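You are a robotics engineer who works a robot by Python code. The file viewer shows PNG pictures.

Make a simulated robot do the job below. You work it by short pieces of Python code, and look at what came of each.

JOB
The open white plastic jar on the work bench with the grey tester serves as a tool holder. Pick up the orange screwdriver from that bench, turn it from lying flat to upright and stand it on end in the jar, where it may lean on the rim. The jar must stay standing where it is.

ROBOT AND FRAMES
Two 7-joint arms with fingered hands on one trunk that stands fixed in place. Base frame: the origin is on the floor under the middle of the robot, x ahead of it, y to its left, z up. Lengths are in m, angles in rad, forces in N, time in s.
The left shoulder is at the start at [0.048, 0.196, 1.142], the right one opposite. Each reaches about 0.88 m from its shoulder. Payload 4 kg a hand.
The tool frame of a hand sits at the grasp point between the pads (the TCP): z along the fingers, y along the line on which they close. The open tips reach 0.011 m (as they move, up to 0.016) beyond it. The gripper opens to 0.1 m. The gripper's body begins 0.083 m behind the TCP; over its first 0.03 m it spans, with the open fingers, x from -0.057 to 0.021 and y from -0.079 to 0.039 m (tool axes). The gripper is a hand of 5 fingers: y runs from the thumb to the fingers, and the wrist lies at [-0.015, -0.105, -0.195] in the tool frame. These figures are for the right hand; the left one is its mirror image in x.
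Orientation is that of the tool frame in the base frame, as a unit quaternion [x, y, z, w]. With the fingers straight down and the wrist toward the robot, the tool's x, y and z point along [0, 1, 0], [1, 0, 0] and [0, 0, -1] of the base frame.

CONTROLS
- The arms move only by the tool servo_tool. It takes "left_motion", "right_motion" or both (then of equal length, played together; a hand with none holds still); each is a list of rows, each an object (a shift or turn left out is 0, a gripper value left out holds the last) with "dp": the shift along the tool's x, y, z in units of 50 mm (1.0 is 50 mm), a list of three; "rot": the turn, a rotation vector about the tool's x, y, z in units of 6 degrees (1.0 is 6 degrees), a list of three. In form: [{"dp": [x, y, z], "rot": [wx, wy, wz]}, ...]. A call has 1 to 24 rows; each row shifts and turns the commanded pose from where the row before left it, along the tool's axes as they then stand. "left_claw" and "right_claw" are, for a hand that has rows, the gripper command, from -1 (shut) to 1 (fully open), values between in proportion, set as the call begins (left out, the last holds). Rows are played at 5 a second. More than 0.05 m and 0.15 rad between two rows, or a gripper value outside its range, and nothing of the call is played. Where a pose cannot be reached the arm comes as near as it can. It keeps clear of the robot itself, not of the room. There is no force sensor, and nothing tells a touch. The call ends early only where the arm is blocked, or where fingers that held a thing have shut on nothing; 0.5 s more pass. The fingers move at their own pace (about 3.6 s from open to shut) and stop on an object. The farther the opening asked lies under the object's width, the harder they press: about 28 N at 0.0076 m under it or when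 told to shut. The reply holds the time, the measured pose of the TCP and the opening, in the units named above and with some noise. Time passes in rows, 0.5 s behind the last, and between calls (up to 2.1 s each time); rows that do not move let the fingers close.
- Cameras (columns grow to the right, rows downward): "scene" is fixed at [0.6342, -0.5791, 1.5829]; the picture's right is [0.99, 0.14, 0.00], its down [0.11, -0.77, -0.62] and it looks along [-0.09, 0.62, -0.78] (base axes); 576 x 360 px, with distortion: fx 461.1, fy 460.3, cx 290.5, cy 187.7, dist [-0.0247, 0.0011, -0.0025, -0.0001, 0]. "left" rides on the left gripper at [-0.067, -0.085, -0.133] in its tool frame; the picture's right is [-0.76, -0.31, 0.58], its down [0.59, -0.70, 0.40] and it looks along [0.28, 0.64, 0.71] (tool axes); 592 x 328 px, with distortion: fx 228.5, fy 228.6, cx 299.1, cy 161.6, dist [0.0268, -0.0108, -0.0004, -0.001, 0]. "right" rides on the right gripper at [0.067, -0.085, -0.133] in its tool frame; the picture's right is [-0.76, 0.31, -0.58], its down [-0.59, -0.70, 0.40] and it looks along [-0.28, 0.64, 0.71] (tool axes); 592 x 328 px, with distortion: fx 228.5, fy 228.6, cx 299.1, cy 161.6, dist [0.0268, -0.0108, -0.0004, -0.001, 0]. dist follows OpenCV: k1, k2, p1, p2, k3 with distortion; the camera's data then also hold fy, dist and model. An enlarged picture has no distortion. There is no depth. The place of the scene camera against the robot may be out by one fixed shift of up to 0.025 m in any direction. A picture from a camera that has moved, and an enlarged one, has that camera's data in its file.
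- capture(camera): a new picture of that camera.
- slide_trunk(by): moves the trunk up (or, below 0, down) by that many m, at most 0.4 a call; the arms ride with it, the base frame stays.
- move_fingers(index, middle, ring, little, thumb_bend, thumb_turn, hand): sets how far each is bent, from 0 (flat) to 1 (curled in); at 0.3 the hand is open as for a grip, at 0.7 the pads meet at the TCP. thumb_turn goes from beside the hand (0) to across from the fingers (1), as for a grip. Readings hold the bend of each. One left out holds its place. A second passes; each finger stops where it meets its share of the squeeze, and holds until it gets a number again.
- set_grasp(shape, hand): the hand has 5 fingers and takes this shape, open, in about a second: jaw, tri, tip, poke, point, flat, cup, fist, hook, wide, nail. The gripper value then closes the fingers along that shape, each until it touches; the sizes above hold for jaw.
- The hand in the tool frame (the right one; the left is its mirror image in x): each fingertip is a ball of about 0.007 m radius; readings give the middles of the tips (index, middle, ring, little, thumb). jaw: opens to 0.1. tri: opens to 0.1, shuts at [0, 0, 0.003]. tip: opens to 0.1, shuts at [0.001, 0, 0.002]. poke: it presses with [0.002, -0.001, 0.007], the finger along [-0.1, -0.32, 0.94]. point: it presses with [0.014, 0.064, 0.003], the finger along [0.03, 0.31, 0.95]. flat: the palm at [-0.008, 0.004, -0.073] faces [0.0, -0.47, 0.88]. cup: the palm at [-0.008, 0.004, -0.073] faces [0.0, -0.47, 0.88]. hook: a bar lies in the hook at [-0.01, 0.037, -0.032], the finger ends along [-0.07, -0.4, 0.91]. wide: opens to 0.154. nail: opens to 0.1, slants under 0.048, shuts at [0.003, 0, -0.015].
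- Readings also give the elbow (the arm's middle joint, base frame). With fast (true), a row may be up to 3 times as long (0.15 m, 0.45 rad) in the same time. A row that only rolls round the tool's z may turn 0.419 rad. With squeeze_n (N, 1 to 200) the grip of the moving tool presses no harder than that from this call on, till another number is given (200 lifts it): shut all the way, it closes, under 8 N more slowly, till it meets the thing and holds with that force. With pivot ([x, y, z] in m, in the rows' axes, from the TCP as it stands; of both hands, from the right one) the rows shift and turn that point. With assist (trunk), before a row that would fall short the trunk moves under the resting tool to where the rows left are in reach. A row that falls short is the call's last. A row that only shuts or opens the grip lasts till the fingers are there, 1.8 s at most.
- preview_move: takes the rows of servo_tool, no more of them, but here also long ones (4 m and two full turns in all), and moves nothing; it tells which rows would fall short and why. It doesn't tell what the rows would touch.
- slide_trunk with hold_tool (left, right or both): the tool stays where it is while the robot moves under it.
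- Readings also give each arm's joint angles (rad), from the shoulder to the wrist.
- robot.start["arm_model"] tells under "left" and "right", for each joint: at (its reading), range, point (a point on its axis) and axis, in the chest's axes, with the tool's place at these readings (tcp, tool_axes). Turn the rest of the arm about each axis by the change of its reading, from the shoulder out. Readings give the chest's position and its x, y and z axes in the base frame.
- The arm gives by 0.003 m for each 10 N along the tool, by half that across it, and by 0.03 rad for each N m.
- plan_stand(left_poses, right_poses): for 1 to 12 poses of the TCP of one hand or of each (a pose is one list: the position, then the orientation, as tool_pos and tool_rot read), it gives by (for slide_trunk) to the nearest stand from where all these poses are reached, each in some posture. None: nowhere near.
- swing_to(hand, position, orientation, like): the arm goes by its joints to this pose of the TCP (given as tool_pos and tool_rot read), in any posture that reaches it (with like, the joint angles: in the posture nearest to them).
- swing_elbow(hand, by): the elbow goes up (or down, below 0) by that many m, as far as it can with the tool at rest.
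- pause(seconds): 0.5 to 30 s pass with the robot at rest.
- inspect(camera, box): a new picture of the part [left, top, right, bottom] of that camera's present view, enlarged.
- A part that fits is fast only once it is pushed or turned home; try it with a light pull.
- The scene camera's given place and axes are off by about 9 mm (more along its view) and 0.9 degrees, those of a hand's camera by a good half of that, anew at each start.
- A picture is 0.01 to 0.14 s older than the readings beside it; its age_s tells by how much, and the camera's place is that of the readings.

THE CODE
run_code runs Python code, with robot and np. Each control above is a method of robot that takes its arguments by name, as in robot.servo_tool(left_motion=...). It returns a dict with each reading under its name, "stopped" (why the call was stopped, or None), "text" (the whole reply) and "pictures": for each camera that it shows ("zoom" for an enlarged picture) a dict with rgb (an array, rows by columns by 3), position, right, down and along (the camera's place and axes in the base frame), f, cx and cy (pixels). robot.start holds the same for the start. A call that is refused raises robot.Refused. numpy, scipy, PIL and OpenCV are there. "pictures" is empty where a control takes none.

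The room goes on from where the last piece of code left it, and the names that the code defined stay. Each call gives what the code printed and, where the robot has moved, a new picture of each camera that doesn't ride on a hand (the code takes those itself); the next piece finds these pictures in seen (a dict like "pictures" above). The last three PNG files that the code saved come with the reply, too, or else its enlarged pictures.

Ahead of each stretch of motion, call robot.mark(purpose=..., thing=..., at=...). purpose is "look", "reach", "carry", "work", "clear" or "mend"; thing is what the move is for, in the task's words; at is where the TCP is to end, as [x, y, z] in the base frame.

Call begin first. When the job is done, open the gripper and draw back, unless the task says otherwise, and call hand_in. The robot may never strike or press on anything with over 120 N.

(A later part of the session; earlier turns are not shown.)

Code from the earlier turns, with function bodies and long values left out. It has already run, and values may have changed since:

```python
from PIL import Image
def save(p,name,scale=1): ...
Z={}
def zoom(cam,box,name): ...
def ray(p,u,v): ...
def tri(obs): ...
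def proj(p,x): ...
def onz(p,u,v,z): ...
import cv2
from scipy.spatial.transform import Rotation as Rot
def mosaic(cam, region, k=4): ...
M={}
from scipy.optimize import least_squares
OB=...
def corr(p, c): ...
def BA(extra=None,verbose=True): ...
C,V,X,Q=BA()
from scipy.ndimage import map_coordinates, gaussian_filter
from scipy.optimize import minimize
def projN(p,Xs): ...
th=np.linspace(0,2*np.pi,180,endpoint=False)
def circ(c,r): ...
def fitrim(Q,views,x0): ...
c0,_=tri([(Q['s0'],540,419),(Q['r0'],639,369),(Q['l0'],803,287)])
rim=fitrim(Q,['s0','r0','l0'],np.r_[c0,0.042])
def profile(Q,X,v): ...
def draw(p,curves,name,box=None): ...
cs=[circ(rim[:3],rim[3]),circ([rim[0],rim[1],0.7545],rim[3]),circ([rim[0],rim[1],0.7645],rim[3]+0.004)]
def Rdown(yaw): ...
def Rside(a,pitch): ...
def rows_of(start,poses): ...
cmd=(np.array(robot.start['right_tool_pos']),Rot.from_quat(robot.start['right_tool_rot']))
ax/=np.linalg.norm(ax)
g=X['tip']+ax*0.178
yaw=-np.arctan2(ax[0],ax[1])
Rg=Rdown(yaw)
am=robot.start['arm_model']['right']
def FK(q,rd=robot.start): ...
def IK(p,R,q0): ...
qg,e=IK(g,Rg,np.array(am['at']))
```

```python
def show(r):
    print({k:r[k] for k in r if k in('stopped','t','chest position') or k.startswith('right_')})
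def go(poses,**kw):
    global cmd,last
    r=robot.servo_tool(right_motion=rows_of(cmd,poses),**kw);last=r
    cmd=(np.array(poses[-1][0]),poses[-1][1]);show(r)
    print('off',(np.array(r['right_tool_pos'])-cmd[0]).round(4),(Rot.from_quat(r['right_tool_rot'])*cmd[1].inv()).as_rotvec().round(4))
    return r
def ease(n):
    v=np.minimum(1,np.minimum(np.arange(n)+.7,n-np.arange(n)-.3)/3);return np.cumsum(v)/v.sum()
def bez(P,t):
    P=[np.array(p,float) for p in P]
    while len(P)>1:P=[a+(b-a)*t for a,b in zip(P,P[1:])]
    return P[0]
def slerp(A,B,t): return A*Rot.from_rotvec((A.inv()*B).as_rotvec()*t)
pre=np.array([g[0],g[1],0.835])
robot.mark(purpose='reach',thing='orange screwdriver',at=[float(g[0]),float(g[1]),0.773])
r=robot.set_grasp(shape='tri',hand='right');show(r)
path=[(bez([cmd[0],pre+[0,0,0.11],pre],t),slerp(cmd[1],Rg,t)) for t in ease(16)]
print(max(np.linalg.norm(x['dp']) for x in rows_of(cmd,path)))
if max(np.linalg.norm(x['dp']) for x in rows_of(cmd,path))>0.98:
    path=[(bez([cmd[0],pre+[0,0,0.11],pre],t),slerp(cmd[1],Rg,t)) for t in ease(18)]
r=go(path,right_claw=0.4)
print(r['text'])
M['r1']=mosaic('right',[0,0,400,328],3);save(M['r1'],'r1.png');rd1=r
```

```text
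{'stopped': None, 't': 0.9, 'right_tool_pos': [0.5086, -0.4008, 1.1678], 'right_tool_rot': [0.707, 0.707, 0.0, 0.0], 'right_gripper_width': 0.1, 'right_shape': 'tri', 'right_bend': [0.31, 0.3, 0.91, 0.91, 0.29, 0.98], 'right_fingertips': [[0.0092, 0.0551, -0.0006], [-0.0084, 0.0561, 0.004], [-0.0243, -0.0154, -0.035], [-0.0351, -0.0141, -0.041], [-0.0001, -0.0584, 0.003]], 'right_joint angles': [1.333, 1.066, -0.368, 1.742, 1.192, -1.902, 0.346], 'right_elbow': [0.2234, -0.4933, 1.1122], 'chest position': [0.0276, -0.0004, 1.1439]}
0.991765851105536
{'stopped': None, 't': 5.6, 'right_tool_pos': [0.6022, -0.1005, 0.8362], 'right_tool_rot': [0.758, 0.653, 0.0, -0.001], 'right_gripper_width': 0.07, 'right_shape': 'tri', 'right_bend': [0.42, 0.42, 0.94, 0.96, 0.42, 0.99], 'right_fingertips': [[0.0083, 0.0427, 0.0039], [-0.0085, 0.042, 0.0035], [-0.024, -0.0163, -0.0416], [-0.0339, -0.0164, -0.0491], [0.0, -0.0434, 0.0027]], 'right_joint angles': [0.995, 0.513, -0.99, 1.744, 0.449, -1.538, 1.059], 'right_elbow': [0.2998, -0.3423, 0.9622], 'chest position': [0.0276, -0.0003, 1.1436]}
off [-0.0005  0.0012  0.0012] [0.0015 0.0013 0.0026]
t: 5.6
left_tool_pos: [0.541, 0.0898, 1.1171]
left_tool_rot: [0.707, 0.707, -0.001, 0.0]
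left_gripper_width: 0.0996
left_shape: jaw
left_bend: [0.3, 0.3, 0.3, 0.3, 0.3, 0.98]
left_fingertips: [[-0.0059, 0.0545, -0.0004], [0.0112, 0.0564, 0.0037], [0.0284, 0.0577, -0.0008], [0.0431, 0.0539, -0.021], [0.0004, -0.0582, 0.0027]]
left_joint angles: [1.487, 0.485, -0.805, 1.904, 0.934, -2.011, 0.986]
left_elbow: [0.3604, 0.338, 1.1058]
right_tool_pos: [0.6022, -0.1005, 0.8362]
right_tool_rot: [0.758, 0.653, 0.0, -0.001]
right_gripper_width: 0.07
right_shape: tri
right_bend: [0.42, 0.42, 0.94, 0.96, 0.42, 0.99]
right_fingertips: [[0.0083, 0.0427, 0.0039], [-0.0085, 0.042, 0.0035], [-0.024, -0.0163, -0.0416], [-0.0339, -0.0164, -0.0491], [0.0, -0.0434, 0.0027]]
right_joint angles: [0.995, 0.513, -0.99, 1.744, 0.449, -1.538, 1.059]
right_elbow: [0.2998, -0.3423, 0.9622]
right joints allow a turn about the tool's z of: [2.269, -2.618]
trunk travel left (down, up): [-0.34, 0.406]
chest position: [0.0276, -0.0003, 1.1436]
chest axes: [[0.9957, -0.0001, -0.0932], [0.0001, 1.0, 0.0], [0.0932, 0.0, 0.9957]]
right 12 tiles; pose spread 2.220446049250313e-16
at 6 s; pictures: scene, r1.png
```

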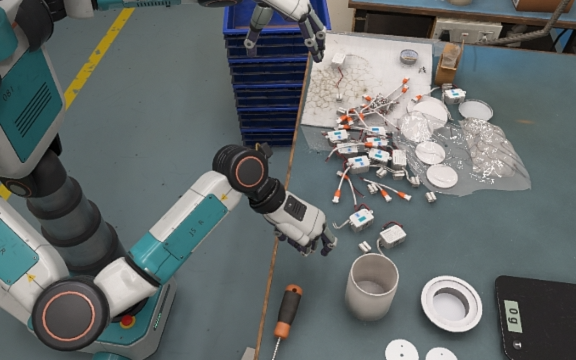

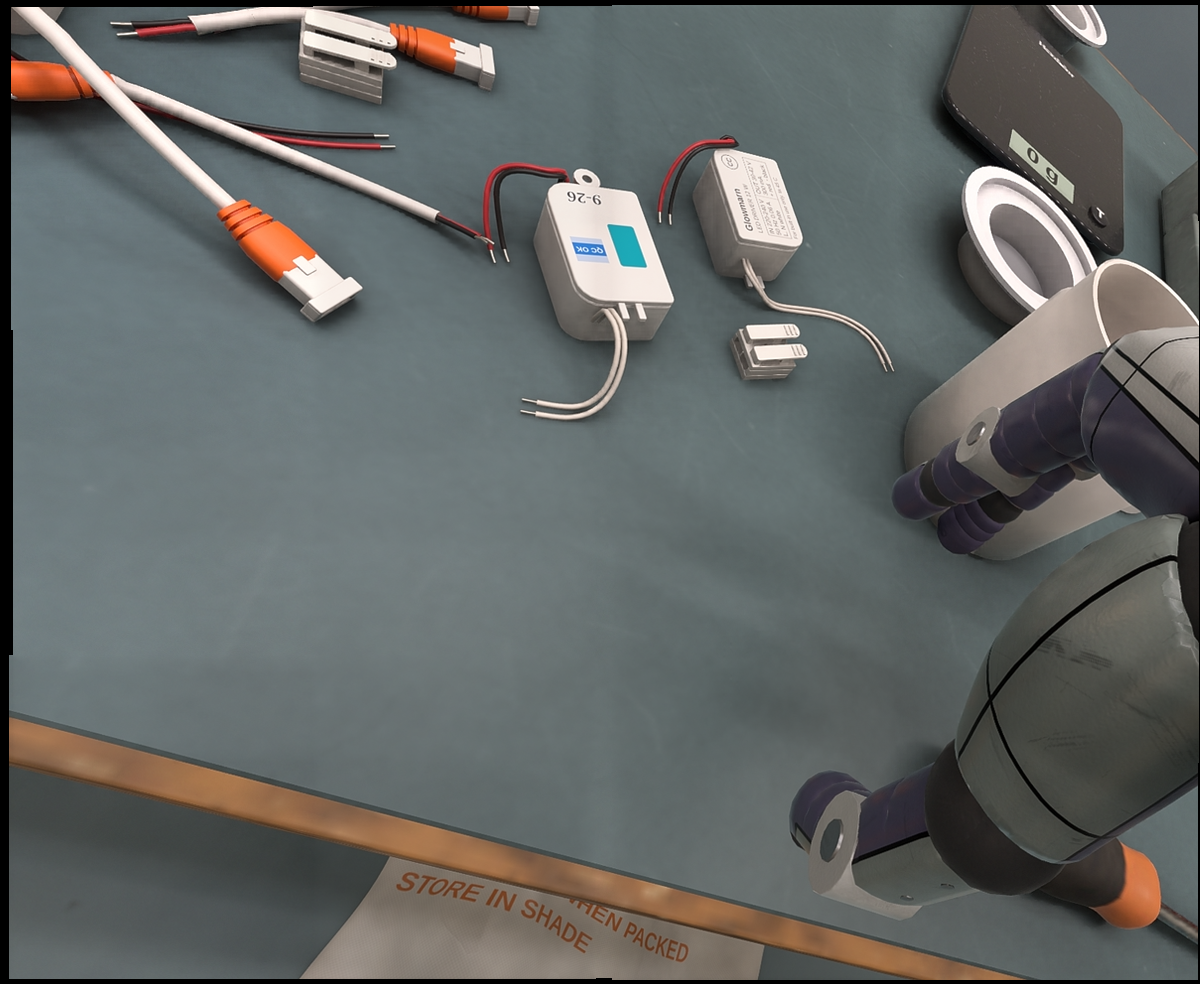

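```python
M['s1']=mosaic('scene',[240,170,576,360],4)
M['l1']=mosaic('left',[260,0,592,230],4)
M['r1b']=mosaic('right',[280,150,592,328],3)
for k in('s1','l1','r1b'): save(M[k],k+'.png')
print({k:v for k,v in M['r1'].items() if k!='rgb'})
print({k:v for k,v in M['r1b'].items() if k!='rgb'})
```

```text
scene 9 tiles; pose spread 2.220446049250313e-16
left 12 tiles; pose spread 2.220446049250313e-16
right 4 tiles; pose spread 0.0
{'position': array([ 0.5275, -0.023 ,  0.9685]), 'right': array([ 0.1914, -0.7937,  0.5774]), 'down': array([-0.7831, -0.4781, -0.3975]), 'along': array([ 0.5916, -0.3761, -0.7132]), 'f': 685.5, 'cx': 897.3000000000001, 'cy': 484.79999999999995, 'cam': 'right'}
{'position': array([ 0.5275, -0.023 ,  0.9685]), 'right': array([ 0.1914, -0.7937,  0.5774]), 'down': array([-0.7831, -0.4781, -0.3975]), 'along': array([ 0.5916, -0.3761, -0.7132]), 'f': 685.5, 'cx': 57.30000000000007, 'cy': 34.79999999999998, 'cam': 'right'}
at 6 s; pictures: s1.png, l1.png, r1b.png
```

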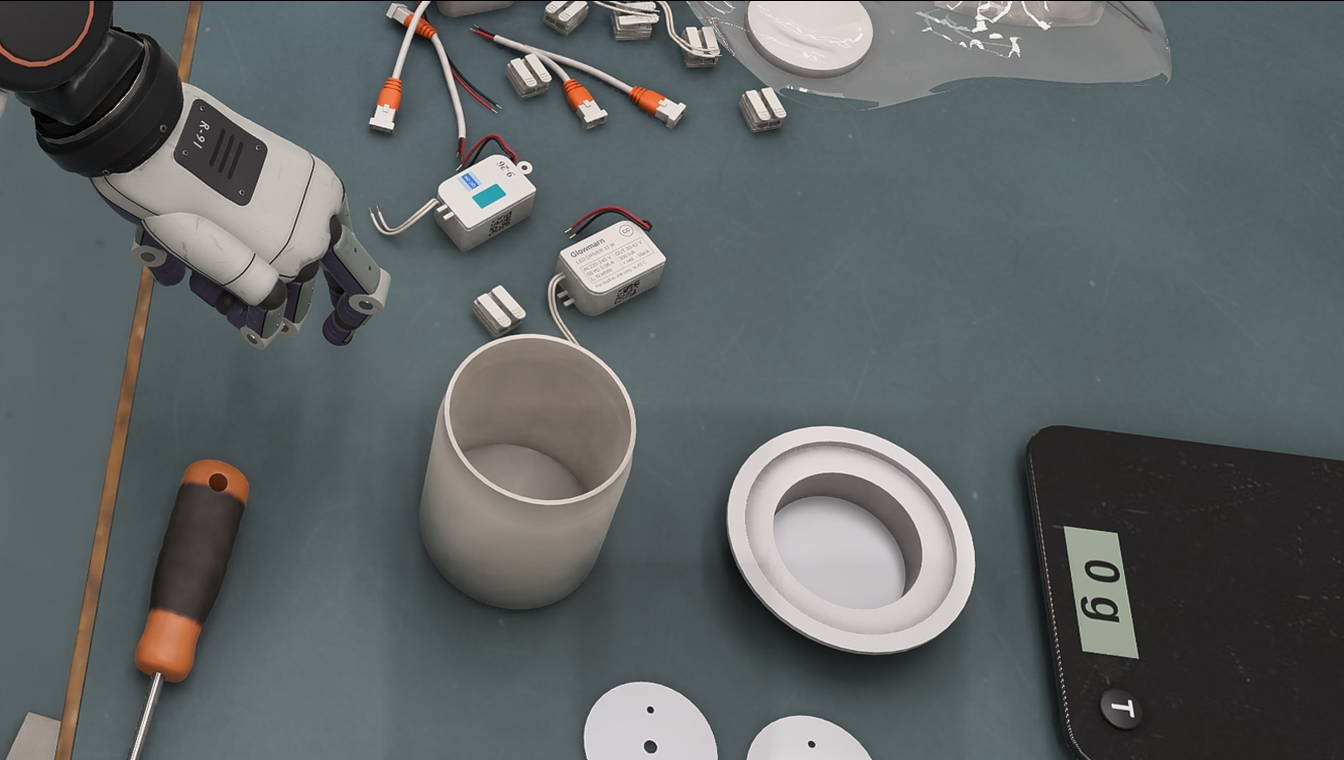

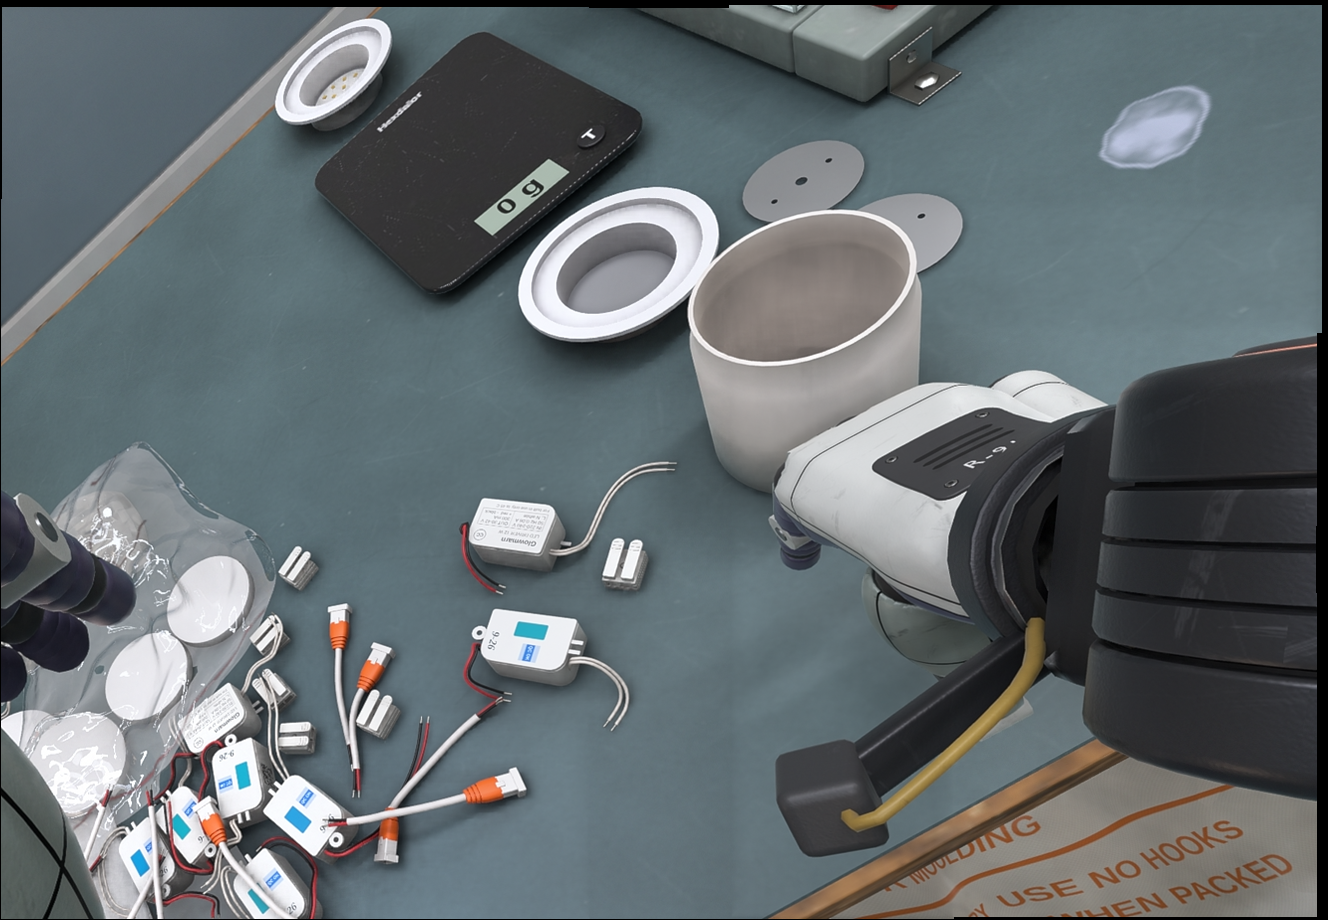

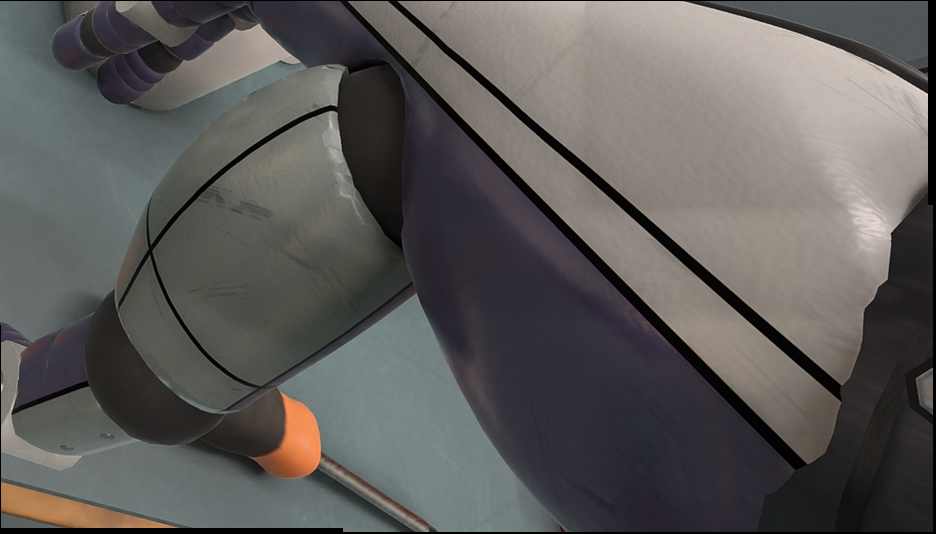

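```python
for n,uv in {'teal':(627,246),'eye':(587,178),'cc':(729.5,161.5),'lcd1':(1008,152),'lcd2':(1013,128.5),'lcd3':(1074,184),'lcd4':(1072,208)}.items(): OB[n]['r1']=uv
OB['w1']={'s0':(370,208),'r0':(153,349.5),'l0':(612,730),'r1':(520,411.5)}
OB['w2']={'s0':(377,206),'r0':(158,342.5),'l0':(604,726),'r1':(522,399.5)}
OB['w3']={'s0':(502,108),'r0':(126,176),'l0':(422.5,716),'r1':(388,135.5)}
OB['w4']={'s0':(497,112),'r0':(129,183),'l0':(429.5,717),'r1':(395,147)}
OB['w5']={'s0':(565,233),'r0':(354,257),'l0':(503,594),'r1':(660.5,223)}
OB['w6']={'l0':(677,463.5),'r1':(892.5,372)}
OB['neck2']={'s0':(159,675),'r1':(1160,910)}
C,V,X,Q=BA()
rim=fitrim(Q,['s0','r0','l0'],np.r_[tri([(Q['s0'],540,419),(Q['r0'],639,369),(Q['l0'],803,287)])[0],0.0404]);print('rim',rim)
print('hole new',onz(Q['s0'],218,482,X['hole'][2]),'old',X['hole'])
print('neck new',onz(Q['s0'],159,675,X['neck'][2]),'old',onz(Q['s0'],209,480,X['neck'][2]))
def tipsW(rd,h='right'):
    return np.array(rd[h+'_tool_pos'])+Rot.from_quat(rd[h+'_tool_rot']).apply(rd[h+'_fingertips'])
def balls(p,pts,r=0.007):
    out=[]
    for c in pts:
        d=c-p['position'];d/=np.linalg.norm(d);a=np.cross(d,[0,0,1.]);a/=np.linalg.norm(a);b=np.cross(d,a)
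        out.append(c+r*(np.outer(np.cos(th),a)+np.outer(np.sin(th),b)))
    return out
q=corr(M['s1'],C['scene']);draw(q,balls(q,tipsW(rd1)),'a.png',(100,150,450,400))
draw(Q['r1'],balls(Q['r1'],tipsW(rd1)),'b.png',(700,400,1100,950))
q=corr(M['l1'],C['left']);draw(q,balls(q,tipsW(rd1)),'c.png',(700,450,1000,700))
```

```text
cost 37.965205568887235 {'scene': array([ 0.0109, -0.0117,  0.0078, -0.004 , -0.0026,  0.0042]), 'left': array([ 0.0017, -0.0001, -0.0059, -0.0079,  0.0003, -0.001 ]), 'right': array([-0.0025, -0.0021,  0.0026, -0.0009, -0.0008, -0.0016])}
hole [ 0.6034 -0.087   0.7905] [0.0026 0.0023 0.0028] {'s0': [1.0, 0.6], 'r0': [-0.7, -0.3], 'l0': [0.6, -0.0]}
teal [0.7104 0.0029 0.7825] [0.0026 0.0023 0.003 ] {'s0': [0.3, 0.3], 'r0': [-0.3, -0.7], 'l0': [0.3, -0.3], 'r1': [-0.1, 0.4]}
eye [0.7284 0.0251 0.7812] [0.0026 0.0024 0.003 ] {'s0': [-0.1, 0.1], 'r0': [-0.0, -0.3], 'l0': [-0.1, -0.5], 'r1': [-0.2, 0.2]}
cc [ 0.7817 -0.0087  0.7823] [0.0026 0.0024 0.003 ] {'s0': [0.3, -0.3], 'r0': [-0.4, 0.2], 'l0': [-0.4, -0.3], 'r1': [0.2, 0.5]}
d1a [ 0.7965 -0.2501  0.7601] [0.0028 0.0024 0.003 ] {'s0': [0.4, 0.0], 'r0': [-0.5, 0.6]}
d1c [ 0.7966 -0.2666  0.7601] [0.0028 0.0024 0.003 ] {'s0': [0.5, -0.0], 'r0': [-0.5, 0.8]}
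d1b [ 0.7974 -0.2829  0.76  ] [0.0028 0.0024 0.003 ] {'r0': [0.0, -0.5], 'l0': [0.3, 0.0]}
d2a [ 0.867  -0.2552  0.76  ] [0.0028 0.0024 0.003 ] {'s0': [0.6, -0.6], 'r0': [-0.0, -0.2], 'l0': [1.0, 0.1]}
d2c [ 0.867  -0.2715  0.7601] [0.0029 0.0025 0.003 ] {'r0': [0.2, -0.3], 'l0': [0.2, 0.2]}
d2b [ 0.8671 -0.2878  0.7601] [0.003  0.0025 0.003 ] {'r0': [0.1, -0.2], 'l0': [0.1, 0.1]}
lcd1 [ 0.9857 -0.1421  0.7738] [0.0028 0.0025 0.0032] {'s0': [-0.3, 0.8], 'r0': [-0.3, 2.4], 'l0': [0.3, 0.6], 'r1': [0.2, -3.4]}
lcd2 [ 1.0091 -0.1417  0.7751] [0.0029 0.0026 0.0032] {'s0': [-0.3, -0.7], 'r0': [1.2, -0.3], 'l0': [-0.6, -0.4], 'r1': [-0.5, 1.1]}
lcd3 [ 1.0091 -0.202   0.7754] [0.0029 0.0026 0.0032] {'s0': [-0.2, -0.2], 'r0': [0.4, -0.9], 'l0': [-1.9, -0.2], 'r1': [0.7, 2.6]}
lcd4 [ 0.9853 -0.2022  0.7742] [0.0029 0.0025 0.0032] {'s0': [-0.2, 0.5], 'r0': [0.3, 0.5], 'l0': [0.7, 0.9], 'r1': [0.2, -2.0]}
neck [ 0.5857 -0.1745  0.7736] [0.0028 0.0025 0.0032] {'s0': [-1.9, 0.6], 'r0': [-0.1, -0.1], 'l0': [-1.0, -0.8]}
tip [ 0.5705 -0.2747  0.7675] [0.003  0.0027 0.0052] {'s0': [0.0, -0.1], 'r0': [0.0, 0.1]}
blk [ 0.5725 -0.2586  0.7686] [0.003  0.0028 0.0052] {'s0': [1.0, -1.2], 'r0': [0.5, 1.7]}
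bolt [ 0.88   -0.3463  0.773 ] [0.0031 0.0025 0.0033] {'r0': [-0.3, 0.4], 'l0': [-0.2, -0.3]}
blob [ 0.7603 -0.3642  0.7586] [0.0036 0.0032 0.0044] {'r0': [0.1, -0.1], 'l0': [0.1, 0.1]}
w1 [0.649  0.0024 0.7597] [0.0026 0.0023 0.0031] {'s0': [-0.2, -0.5], 'r0': [0.5, -0.5], 'l0': [-0.3, 0.6], 'r1': [0.2, 0.5]}
w2 [0.6529 0.004  0.7602] [0.0026 0.0023 0.0031] {'s0': [0.2, -0.4], 'r0': [0.3, -0.2], 'l0': [0.2, 0.3], 'r1': [-0.0, 0.2]}
w3 [0.7164 0.0798 0.7597] [0.0027 0.0024 0.0032] {'s0': [-0.5, 0.2], 'r0': [0.3, 0.3], 'l0': [-0.2, 0.2], 'r1': [-0.0, -0.4]}
w4 [0.7139 0.0763 0.7595] [0.0027 0.0024 0.0032] {'s0': [-0.2, 0.8], 'r0': [-0.3, 0.5], 'l0': [-0.0, -0.8], 'r1': [-0.3, -0.5]}
w5 [0.7536 0.0012 0.7594] [0.0027 0.0024 0.003 ] {'s0': [0.4, -0.6], 'r0': [0.1, -0.5], 'l0': [0.4, -0.2], 'r1': [-0.2, 0.7]}
w6 [ 0.7597 -0.1139  0.7581] [0.0032 0.0025 0.0036] {'l0': [-0.5, 0.2], 'r1': [0.4, 0.4]}
neck2 [ 0.5772 -0.2717  0.7767] [0.0028 0.0024 0.0028] {'s0': [-1.7, 0.1], 'r1': [0.0, -1.2]}
rim [ 0.73055854 -0.16965836  0.86713533  0.03980337]
hole new [ 0.59202108 -0.18257933  0.79051088] old [ 0.60340886 -0.08696594  0.79051088]
neck new [ 0.57769009 -0.27045775  0.77360546] old [ 0.58654454 -0.17403885  0.77360546]
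at 6 s; pictures: a.png, b.png, c.png
```

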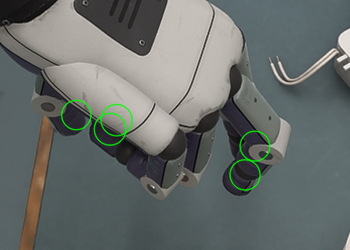

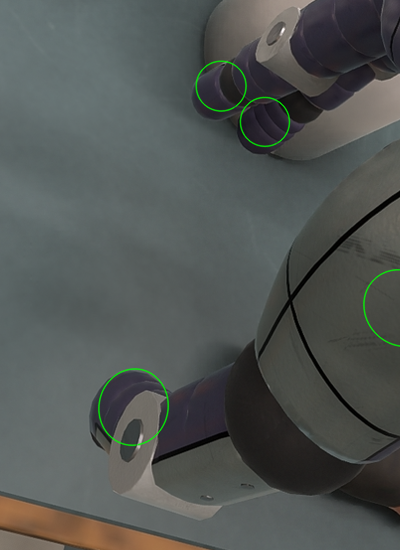

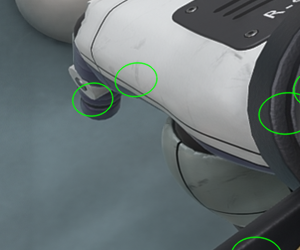

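```python
T1=tipsW(rd1)
def extra(C,V,X,Q):
    r=[]
    r+=list((proj(Q['r1'],T1[0])-(916,496))/5);r+=list((proj(Q['r1'],T1[1])-(961,530))/5);r+=list((proj(Q['r1'],T1[4])-(827,810))/7)
    r+=list((proj(Q['s0'],T1[1])-(339,330))/3)
    r+=list((proj(corr(M['l1'],C['left']),T1[0])-(800,553))/4)
    return r
C,V,X,Q=BA(extra,verbose=False)
for n in('hole','neck','neck2','tip','d1c','w1','w5'):print(n,X[n].round(4))
rim=fitrim(Q,['s0','r0','l0'],np.r_[tri([(Q['s0'],540,419),(Q['r0'],639,369),(Q['l0'],803,287)])[0],0.04]);print('rim',rim)
R1=Rot.from_quat(rd1['right_tool_rot']);p1=np.array(rd1['right_tool_pos'])
def ontoolx(p,u,v,x):
    o,d=ray(p,u,v);o=R1.inv().apply(o-p1);d=R1.inv().apply(d);return (o+d*(x-o[0])/d[0]).round(4)
print('little pip',ontoolx(Q['s0'],254,340,-0.047),'ring pip',ontoolx(Q['s0'],286,327,-0.033),'middle pip',ontoolx(Q['s0'],366,305,-0.016))
zoom('scene',[270,215,345,262],'zh');save(Z['zh'],'zh.png',2)
# handle centre line at its new place
q=corr(M['s1'],C['scene']);im=q['rgb'].astype(float);red=im[...,0]-im[...,1]
zb=X['d1c'][2]-0.001;pts=[]
for v in range(490,661,10):
    u0=int(215-(v-490)*0.3);uu=np.arange(u0-50,u0+50);m=red[v,uu]>-5
    pts.append(onz(q,(uu[m].min()+uu[m].max())/2,v,zb+0.018-0.004*(v-490)/170))
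pts=np.array(pts);print(pts.round(4));print(np.polyfit(pts[:,1],pts[:,0],1))
print('hole',onz(q,218,482,X['hole'][2]))
```

```text
hole [ 0.6049 -0.0859  0.793 ]
neck [ 0.5874 -0.1734  0.776 ]
neck2 [ 0.5789 -0.2707  0.7793]
tip [ 0.5722 -0.2736  0.7699]
d1c [ 0.7983 -0.2654  0.7629]
w1 [0.6504 0.0034 0.7625]
w5 [0.755  0.0023 0.7622]
rim [ 0.73205565 -0.16841022  0.86965112  0.03982096]
little pip [-0.047   0.0098 -0.0341] ring pip [-0.033   0.0209 -0.028 ] middle pip [-0.016   0.0533 -0.0354]
zh (358, 576, 3) {'position': array([ 0.6342, -0.5791,  1.5829]), 'right': array([0.9896, 0.1439, 0.    ]), 'down': array([ 0.1124, -0.7729, -0.6245]), 'along': array([-0.0899,  0.618 , -0.781 ]), 'f': 3500.6, 'cx': 158.5, 'cy': -208.0, 'age_s': 0.1}
[[ 0.5915 -0.1795  0.7799]
 [ 0.591  -0.1846  0.7796]
 [ 0.5901 -0.1898  0.7794]
 [ 0.5894 -0.1948  0.7792]
 [ 0.5884 -0.1999  0.7789]
 [ 0.588  -0.2049  0.7787]
 [ 0.5875 -0.2098  0.7785]
 [ 0.5864 -0.2148  0.7782]
 [ 0.5862 -0.2196  0.778 ]
 [ 0.5855 -0.2245  0.7778]
 [ 0.5851 -0.2293  0.7775]
 [ 0.5846 -0.2341  0.7773]
 [ 0.5842 -0.2388  0.777 ]
 [ 0.5829 -0.2436  0.7768]
 [ 0.5822 -0.2484  0.7766]
 [ 0.5811 -0.2531  0.7763]
 [ 0.5805 -0.2578  0.7761]
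 [ 0.5803 -0.2623  0.7759]]
[0.13514785 0.61577404]
hole [ 0.59361392 -0.18150122  0.79302818]
at 6 s; pictures: zh.png
```

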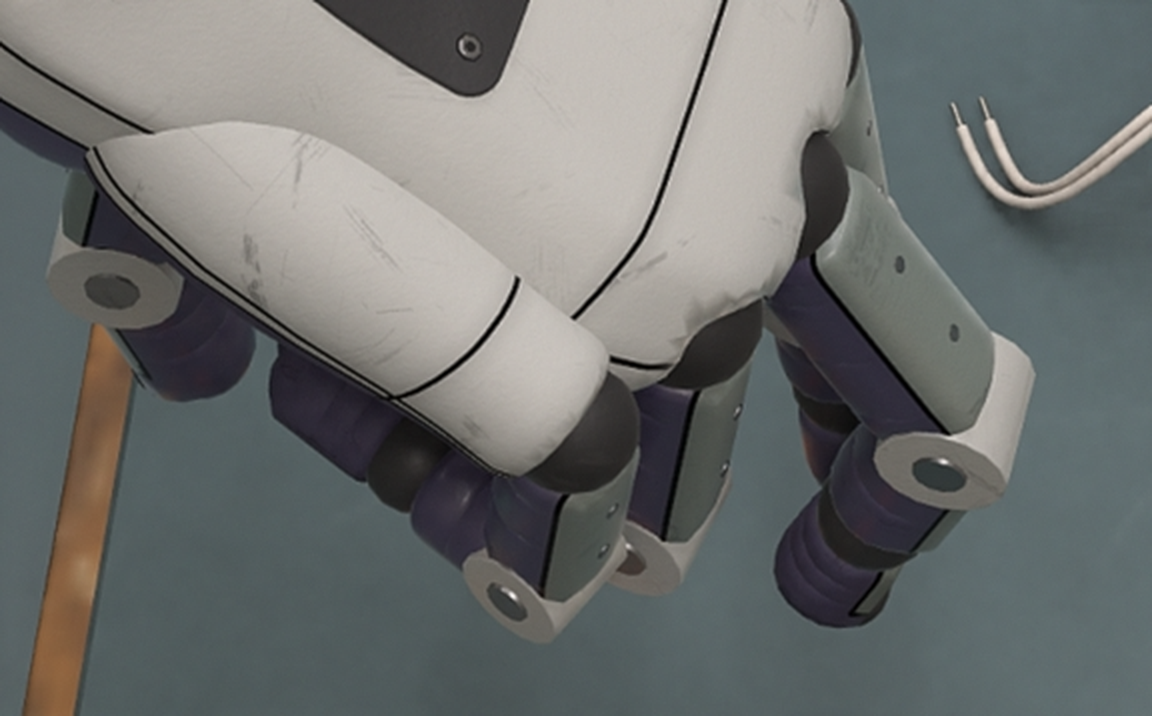

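```python
g=np.array([0.5892,-0.199,0.7785]);Rg=Rdown(-0.137)
robot.mark(purpose='reach',thing='orange screwdriver',at=g.tolist())
r=go([(bez([cmd[0],g+[0,0,0.045],g],t),slerp(cmd[1],Rg,t)) for t in ease(8)],right_claw=0.15);rd2=r
M['r2']=mosaic('right',[200,140,460,328],3);M['s2']=mosaic('scene',[235,240,415,360],5)
save(M['r2'],'r2.png');save(M['s2'],'s2.png')
```

```text
{'stopped': None, 't': 7.5, 'right_tool_pos': [0.5891, -0.1992, 0.779], 'right_tool_rot': [0.755, 0.656, -0.001, -0.001], 'right_gripper_width': 0.0589, 'right_shape': 'tri', 'right_bend': [0.47, 0.48, 0.94, 0.96, 0.47, 1.0], 'right_fingertips': [[0.0087, 0.035, 0.0037], [-0.0087, 0.0346, 0.0049], [-0.0237, -0.0169, -0.041], [-0.0332, -0.0165, -0.0483], [0.0004, -0.0361, 0.0035]], 'right_joint angles': [0.846, 0.742, -0.944, 1.766, 0.483, -1.304, 0.99], 'right_elbow': [0.2436, -0.4119, 0.9571], 'chest position': [0.0277, -0.0003, 1.1434]}
off [-0.0001 -0.0002  0.0005] [ 0.0002  0.0028 -0.0031]
right 4 tiles; pose spread 0.0
scene 4 tiles; pose spread 0.0
at 8 s; pictures: scene, r2.png, s2.png
```

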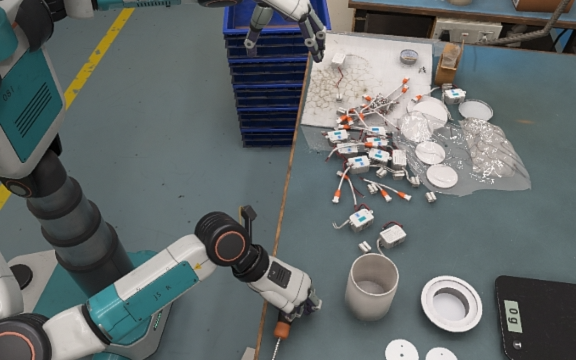

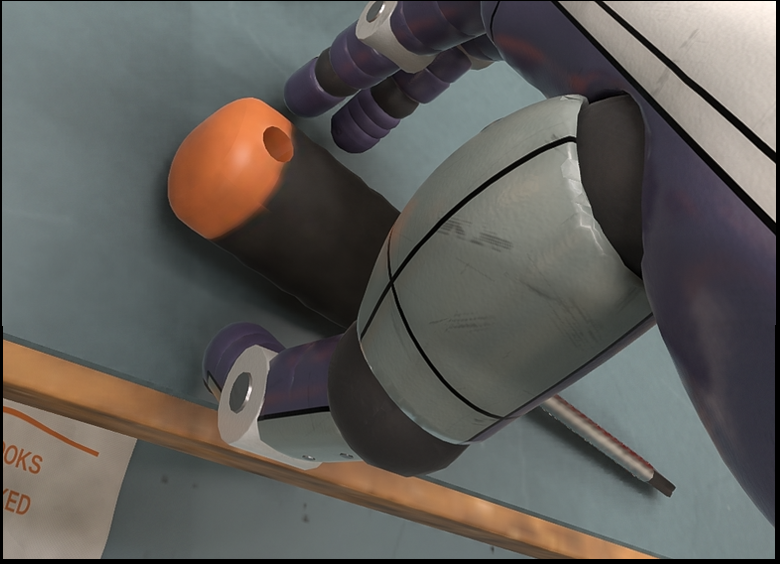

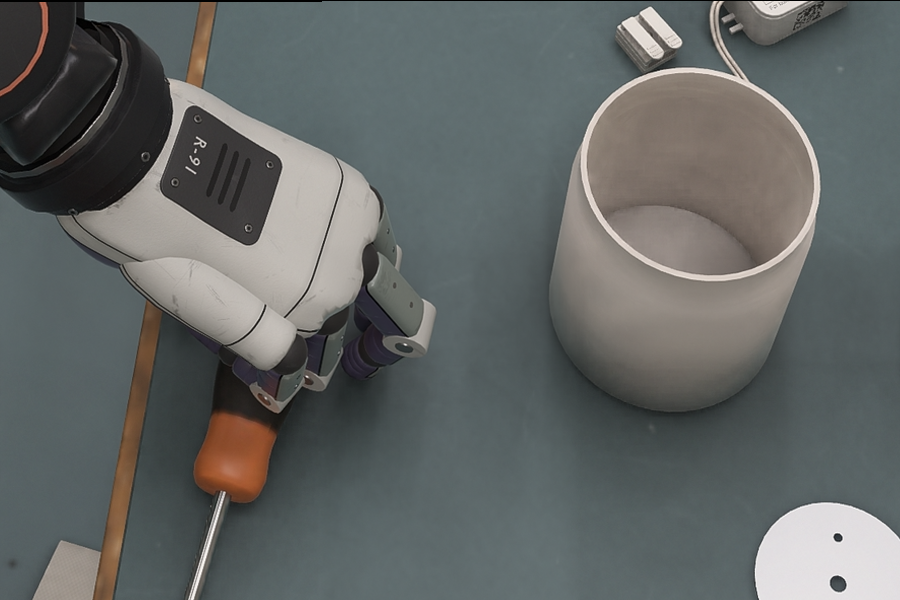

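```python
def pose(rd): return np.array(rd['right_tool_pos']),Rot.from_quat(rd['right_tool_rot'])
def intool(rd,x):
    p,R=pose(rd);return R.inv().apply(x-p)
q2=corr(M['r2'],C['right'])
hw,e=tri([(q2,278,144),(Q['s0'],218,482)]);ht=intool(rd2,hw);print('hole',hw,e,ht)
print('tip',intool(rd2,onz(q2,672,491,0.768)))
if abs(ht[1])<0.007 and -0.021<ht[2]<-0.011:
    r=go([cmd],right_claw=-1,squeeze_n=20);rd3=r
    M['r3']=mosaic('right',[200,140,460,328],3);M['s3']=mosaic('scene',[235,240,415,360],5)
    save(M['r3'],'r3.png');save(M['s3'],'s3.png')
```

```text
hole [ 0.5940735  -0.18154928  0.79385215] [0.0005, 0.0005] [ 0.01816934  0.00241814 -0.01486263]
tip [-0.1688192   0.00234905  0.01102683]
{'stopped': None, 't': 9.8, 'right_tool_pos': [0.5891, -0.1989, 0.7794], 'right_tool_rot': [0.755, 0.656, -0.001, -0.001], 'right_gripper_width': 0.0214, 'right_shape': 'tri', 'right_bend': [0.65, 0.61, 0.97, 1.0, 0.56, 1.0], 'right_fingertips': [[0.0099, 0.0135, 0.003], [-0.0095, 0.0175, 0.0039], [-0.0231, -0.0178, -0.046], [-0.032, -0.0179, -0.0541], [-0.0001, -0.0247, 0.0022]], 'right_joint angles': [0.846, 0.742, -0.944, 1.768, 0.483, -1.304, 0.99], 'right_elbow': [0.2436, -0.4119, 0.9571], 'chest position': [0.0277, -0.0003, 1.1434]}
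off [-0.0001  0.0001  0.0009] [ 0.0002  0.0028 -0.0031]
right 4 tiles; pose spread 0.0
scene 4 tiles; pose spread 0.0
at 10 s; pictures: scene, r3.png, s3.png
```

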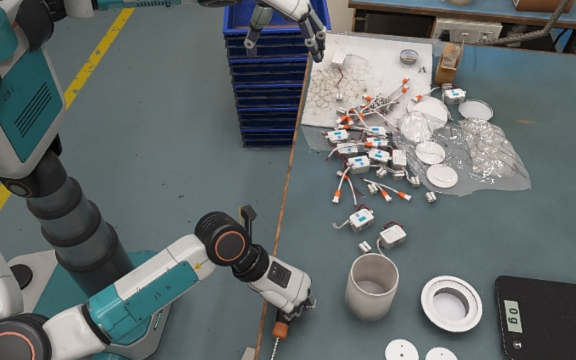

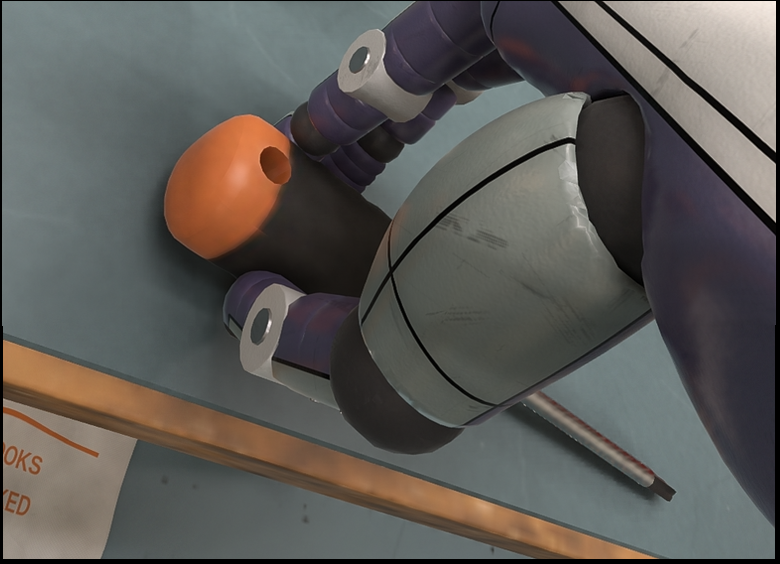

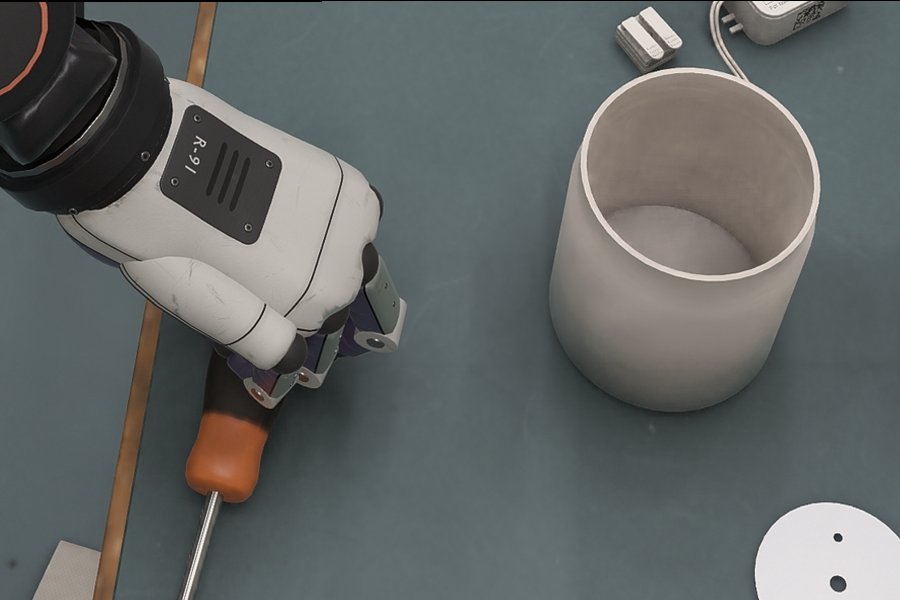

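```python
robot.mark(purpose='carry',thing='orange screwdriver',at=[0.735,-0.165,1.07])
r=go([(g+[0,0,dz],Rg) for dz in(0.006,0.018,0.036,0.054,0.066)]);rd4=r
M['r4']=mosaic('right',[200,140,460,328],3);M['s4']=mosaic('scene',[235,240,415,360],5)
save(M['r4'],'r4.png');save(M['s4'],'s4.png')
```

```text
{'stopped': None, 't': 11.3, 'right_tool_pos': [0.5874, -0.1987, 0.8441], 'right_tool_rot': [0.755, 0.656, 0.0, -0.001], 'right_gripper_width': 0.022, 'right_shape': 'tri', 'right_bend': [0.65, 0.62, 1.0, 1.0, 0.56, 1.0], 'right_fingertips': [[0.009, 0.0134, 0.0033], [-0.0107, 0.0172, 0.0043], [-0.0225, -0.0184, -0.055], [-0.0317, -0.0167, -0.063], [-0.0001, -0.0247, 0.0022]], 'right_joint angles': [0.927, 0.761, -0.888, 1.855, 0.571, -1.443, 0.963], 'right_elbow': [0.2583, -0.4148, 0.9787], 'chest position': [0.0277, -0.0004, 1.1434]}
off [-0.0018  0.0003 -0.0004] [ 0.0015  0.0013 -0.0031]
right 4 tiles; pose spread 0.0
scene 4 tiles; pose spread 0.0
at 11 s; pictures: scene, r4.png, s4.png
```

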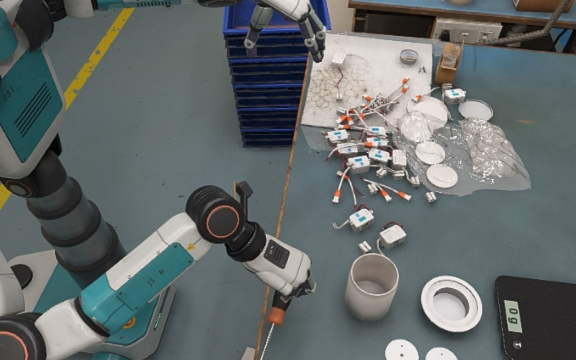

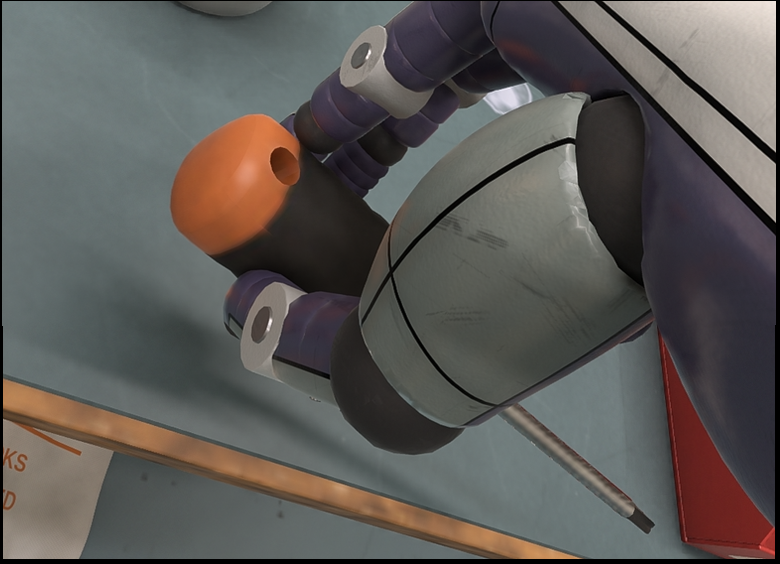

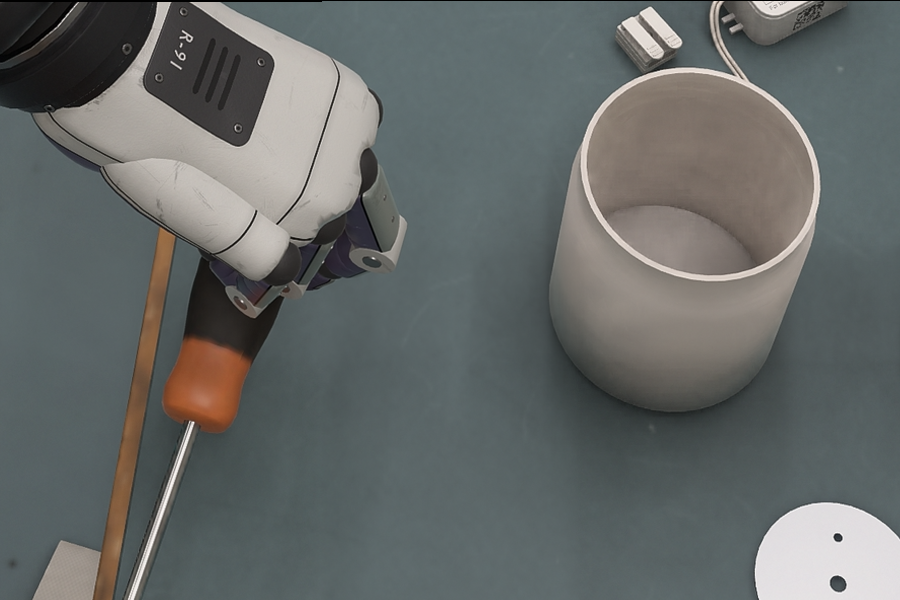

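```python
def plane(p,a,b):
    o,d1=ray(p,*a);_,d2=ray(p,*b);n=np.cross(d1,d2);return o,n/np.linalg.norm(n)
def hit(p,uv,pl):
    o,d=ray(p,*uv);return o+d*((pl[0]-o)@pl[1])/(d@pl[1])
qr=corr(M['r4'],C['right']);qs=corr(M['s4'],C['scene'])
ps=plane(qs,(193,421),(131,598));pr=plane(qr,(510,410),(651,530))
print('angle between planes',np.degrees(np.arccos(abs(ps[1]@pr[1]))))
tipT=intool(rd4,hit(qr,(651,530),ps));neckT=intool(rd4,hit(qs,(193,421),pr))
print(tipT,neckT,np.linalg.norm(tipT-neckT))
o,d=ray(qr,651,530)
for L in np.arange(0.27,0.32,0.005):
    x=intool(rd4,o+L*d);print(x.round(4),round(np.linalg.norm(x-[0,-0.004,0]),4),round((o+L*d-ps[0])@ps[1],4))
```

```text
angle between planes 41.92225363374001
[-0.16632139 -0.01104239  0.01683554] [-0.07148404 -0.00730313  0.00684259] 0.09543564852284855
[-0.1517 -0.0154  0.0075] 0.1523 0.0061
[-0.1558 -0.0142  0.0101] 0.1564 0.0044
[-0.1598 -0.013   0.0127] 0.1606 0.0027
[-0.1639 -0.0118  0.0153] 0.1648 0.001
[-0.168  -0.0105  0.0179] 0.1691 -0.0007
[-0.1721 -0.0093  0.0205] 0.1734 -0.0024
[-0.1762 -0.0081  0.0231] 0.1778 -0.0041
[-0.1803 -0.0068  0.0257] 0.1822 -0.0059
[-0.1844 -0.0056  0.0283] 0.1866 -0.0076
[-0.1885 -0.0044  0.0309] 0.191 -0.0093
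at 11 s; pictures: none, as the robot has not moved
```

```python
tipT=np.array([-0.171,-0.010,0.020]);cT=np.array([0,-0.004,0.0])
def toolpose(tipW,a,pitch):
    u=(cT-tipT)/np.linalg.norm(cT-tipT);w=np.cross([1,0,0],u);Rs=Rot.from_rotvec(w/np.linalg.norm(w)*np.arcsin(np.linalg.norm(w)))
    R=Rside(a,pitch)*Rs.inv();return np.array(tipW)-R.apply(tipT),R
A=np.radians(40);h=np.array([np.cos(A),np.sin(A),0])
pu,Ru=toolpose(rim[:3]+[0,0,0.028]-0.004*h,A,np.radians(3))
p0,R0=cmd
path=[(bez([p0,p0+[0,0,0.14],pu+[-0.07,-0.01,0.02],pu],t),slerp(R0,Ru,t)) for t in ease(18)]
ok=True
for (p,R),row in zip(path,rows_of(cmd,path)):
    pts=p+R.apply(np.linspace(cT,tipT,12));rr=np.linalg.norm(pts[:,:2]-rim[:2],axis=1)
    cl=np.hypot(np.maximum(rr-0.046,0),np.maximum(pts[:,2]-rim[2],0)).min()
    print(p.round(3),pts[-1].round(3),round(cl,3),round(np.linalg.norm(row['dp']),2),round(np.linalg.norm(row['rot']),2))
    ok&=cl>0.02 and pts[-1,2]>0.8
pv=robot.preview_move(right_motion=rows_of(cmd,path));print(pv['text'])
if ok and 'every row is in reach' in pv['text']:
    robot.mark(purpose='carry',thing='orange screwdriver',at=pu.tolist())
    r=go(path);rd5=r
    M['r5']=mosaic('right',[200,140,500,328],3);M['s5']=mosaic('scene',[280,110,470,330],4);M['l5']=mosaic('left',[400,0,592,160],5)
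    save(M['r5'],'r5.png');save(M['s5'],'s5.png');save(M['l5'],'l5.png')
```

```text
[ 0.589 -0.199  0.851] [ 0.555 -0.366  0.827] 0.104 0.13 0.22
[ 0.59  -0.199  0.866] [ 0.552 -0.364  0.834] 0.103 0.3 0.54
[ 0.592 -0.198  0.889] [ 0.551 -0.359  0.844] 0.103 0.47 0.86
[ 0.596 -0.197  0.914] [ 0.551 -0.353  0.854] 0.106 0.51 0.96
[ 0.602 -0.196  0.938] [ 0.554 -0.344  0.864] 0.113 0.49 0.96
[ 0.609 -0.194  0.96 ] [ 0.56  -0.334  0.872] 0.122 0.47 0.96
[ 0.617 -0.192  0.981] [ 0.567 -0.322  0.88 ] 0.128 0.45 0.96
[ 0.627 -0.19   1.   ] [ 0.577 -0.31   0.886] 0.13 0.43 0.96
[ 0.638 -0.187  1.017] [ 0.589 -0.296  0.892] 0.126 0.41 0.96
[ 0.649 -0.185  1.032] [ 0.603 -0.281  0.897] 0.118 0.38 0.96
[ 0.661 -0.182  1.045] [ 0.618 -0.265  0.9  ] 0.105 0.36 0.96
[ 0.674 -0.18   1.056] [ 0.635 -0.249  0.903] 0.087 0.34 0.96
[ 0.688 -0.177  1.064] [ 0.654 -0.233  0.904] 0.065 0.32 0.96
[ 0.701 -0.174  1.069] [ 0.673 -0.216  0.904] 0.046 0.3 0.96
[ 0.715 -0.172  1.072] [ 0.693 -0.199  0.903] 0.034 0.29 0.96
[ 0.728 -0.17   1.072] [ 0.712 -0.184  0.901] 0.031 0.25 0.86
[ 0.735 -0.169  1.071] [ 0.724 -0.175  0.899] 0.029 0.16 0.54
[ 0.738 -0.168  1.07 ] [ 0.729 -0.171  0.898] 0.028 0.07 0.22
every row is in reach
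right fingertips at the last pose, as now bent (base frame): [[0.751, -0.175, 1.079], [0.751, -0.18, 1.06], [0.681, -0.191, 1.056], [0.676, -0.199, 1.048], [0.724, -0.148, 1.069]]
{'stopped': None, 't': 15.4, 'right_tool_pos': [0.7384, -0.1679, 1.0699], 'right_tool_rot': [0.712, 0.273, 0.611, -0.209], 'right_gripper_width': 0.0222, 'right_shape': 'tri', 'right_bend': [0.66, 0.62, 1.0, 1.0, 0.56, 1.0], 'right_fingertips': [[0.0088, 0.0132, 0.0031], [-0.0102, 0.0181, 0.0033], [-0.0225, -0.0184, -0.055], [-0.0317, -0.0167, -0.063], [-0.0012, -0.0238, 0.0034]], 'right_joint angles': [0.792, 0.405, -0.356, 1.721, 0.089, -0.855, 1.913], 'right_elbow': [0.2771, -0.3231, 0.9154], 'chest position': [0.0278, -0.0003, 1.1434]}
off [-0.0001  0.0003  0.0001] [ 0.001  -0.0034 -0.0001]
right 4 tiles; pose spread 0.0
scene 6 tiles; pose spread 2.220446049250313e-16
left 6 tiles; pose spread 2.220446049250313e-16
at 15 s; pictures: scene, r5.png, s5.png, l5.png
```

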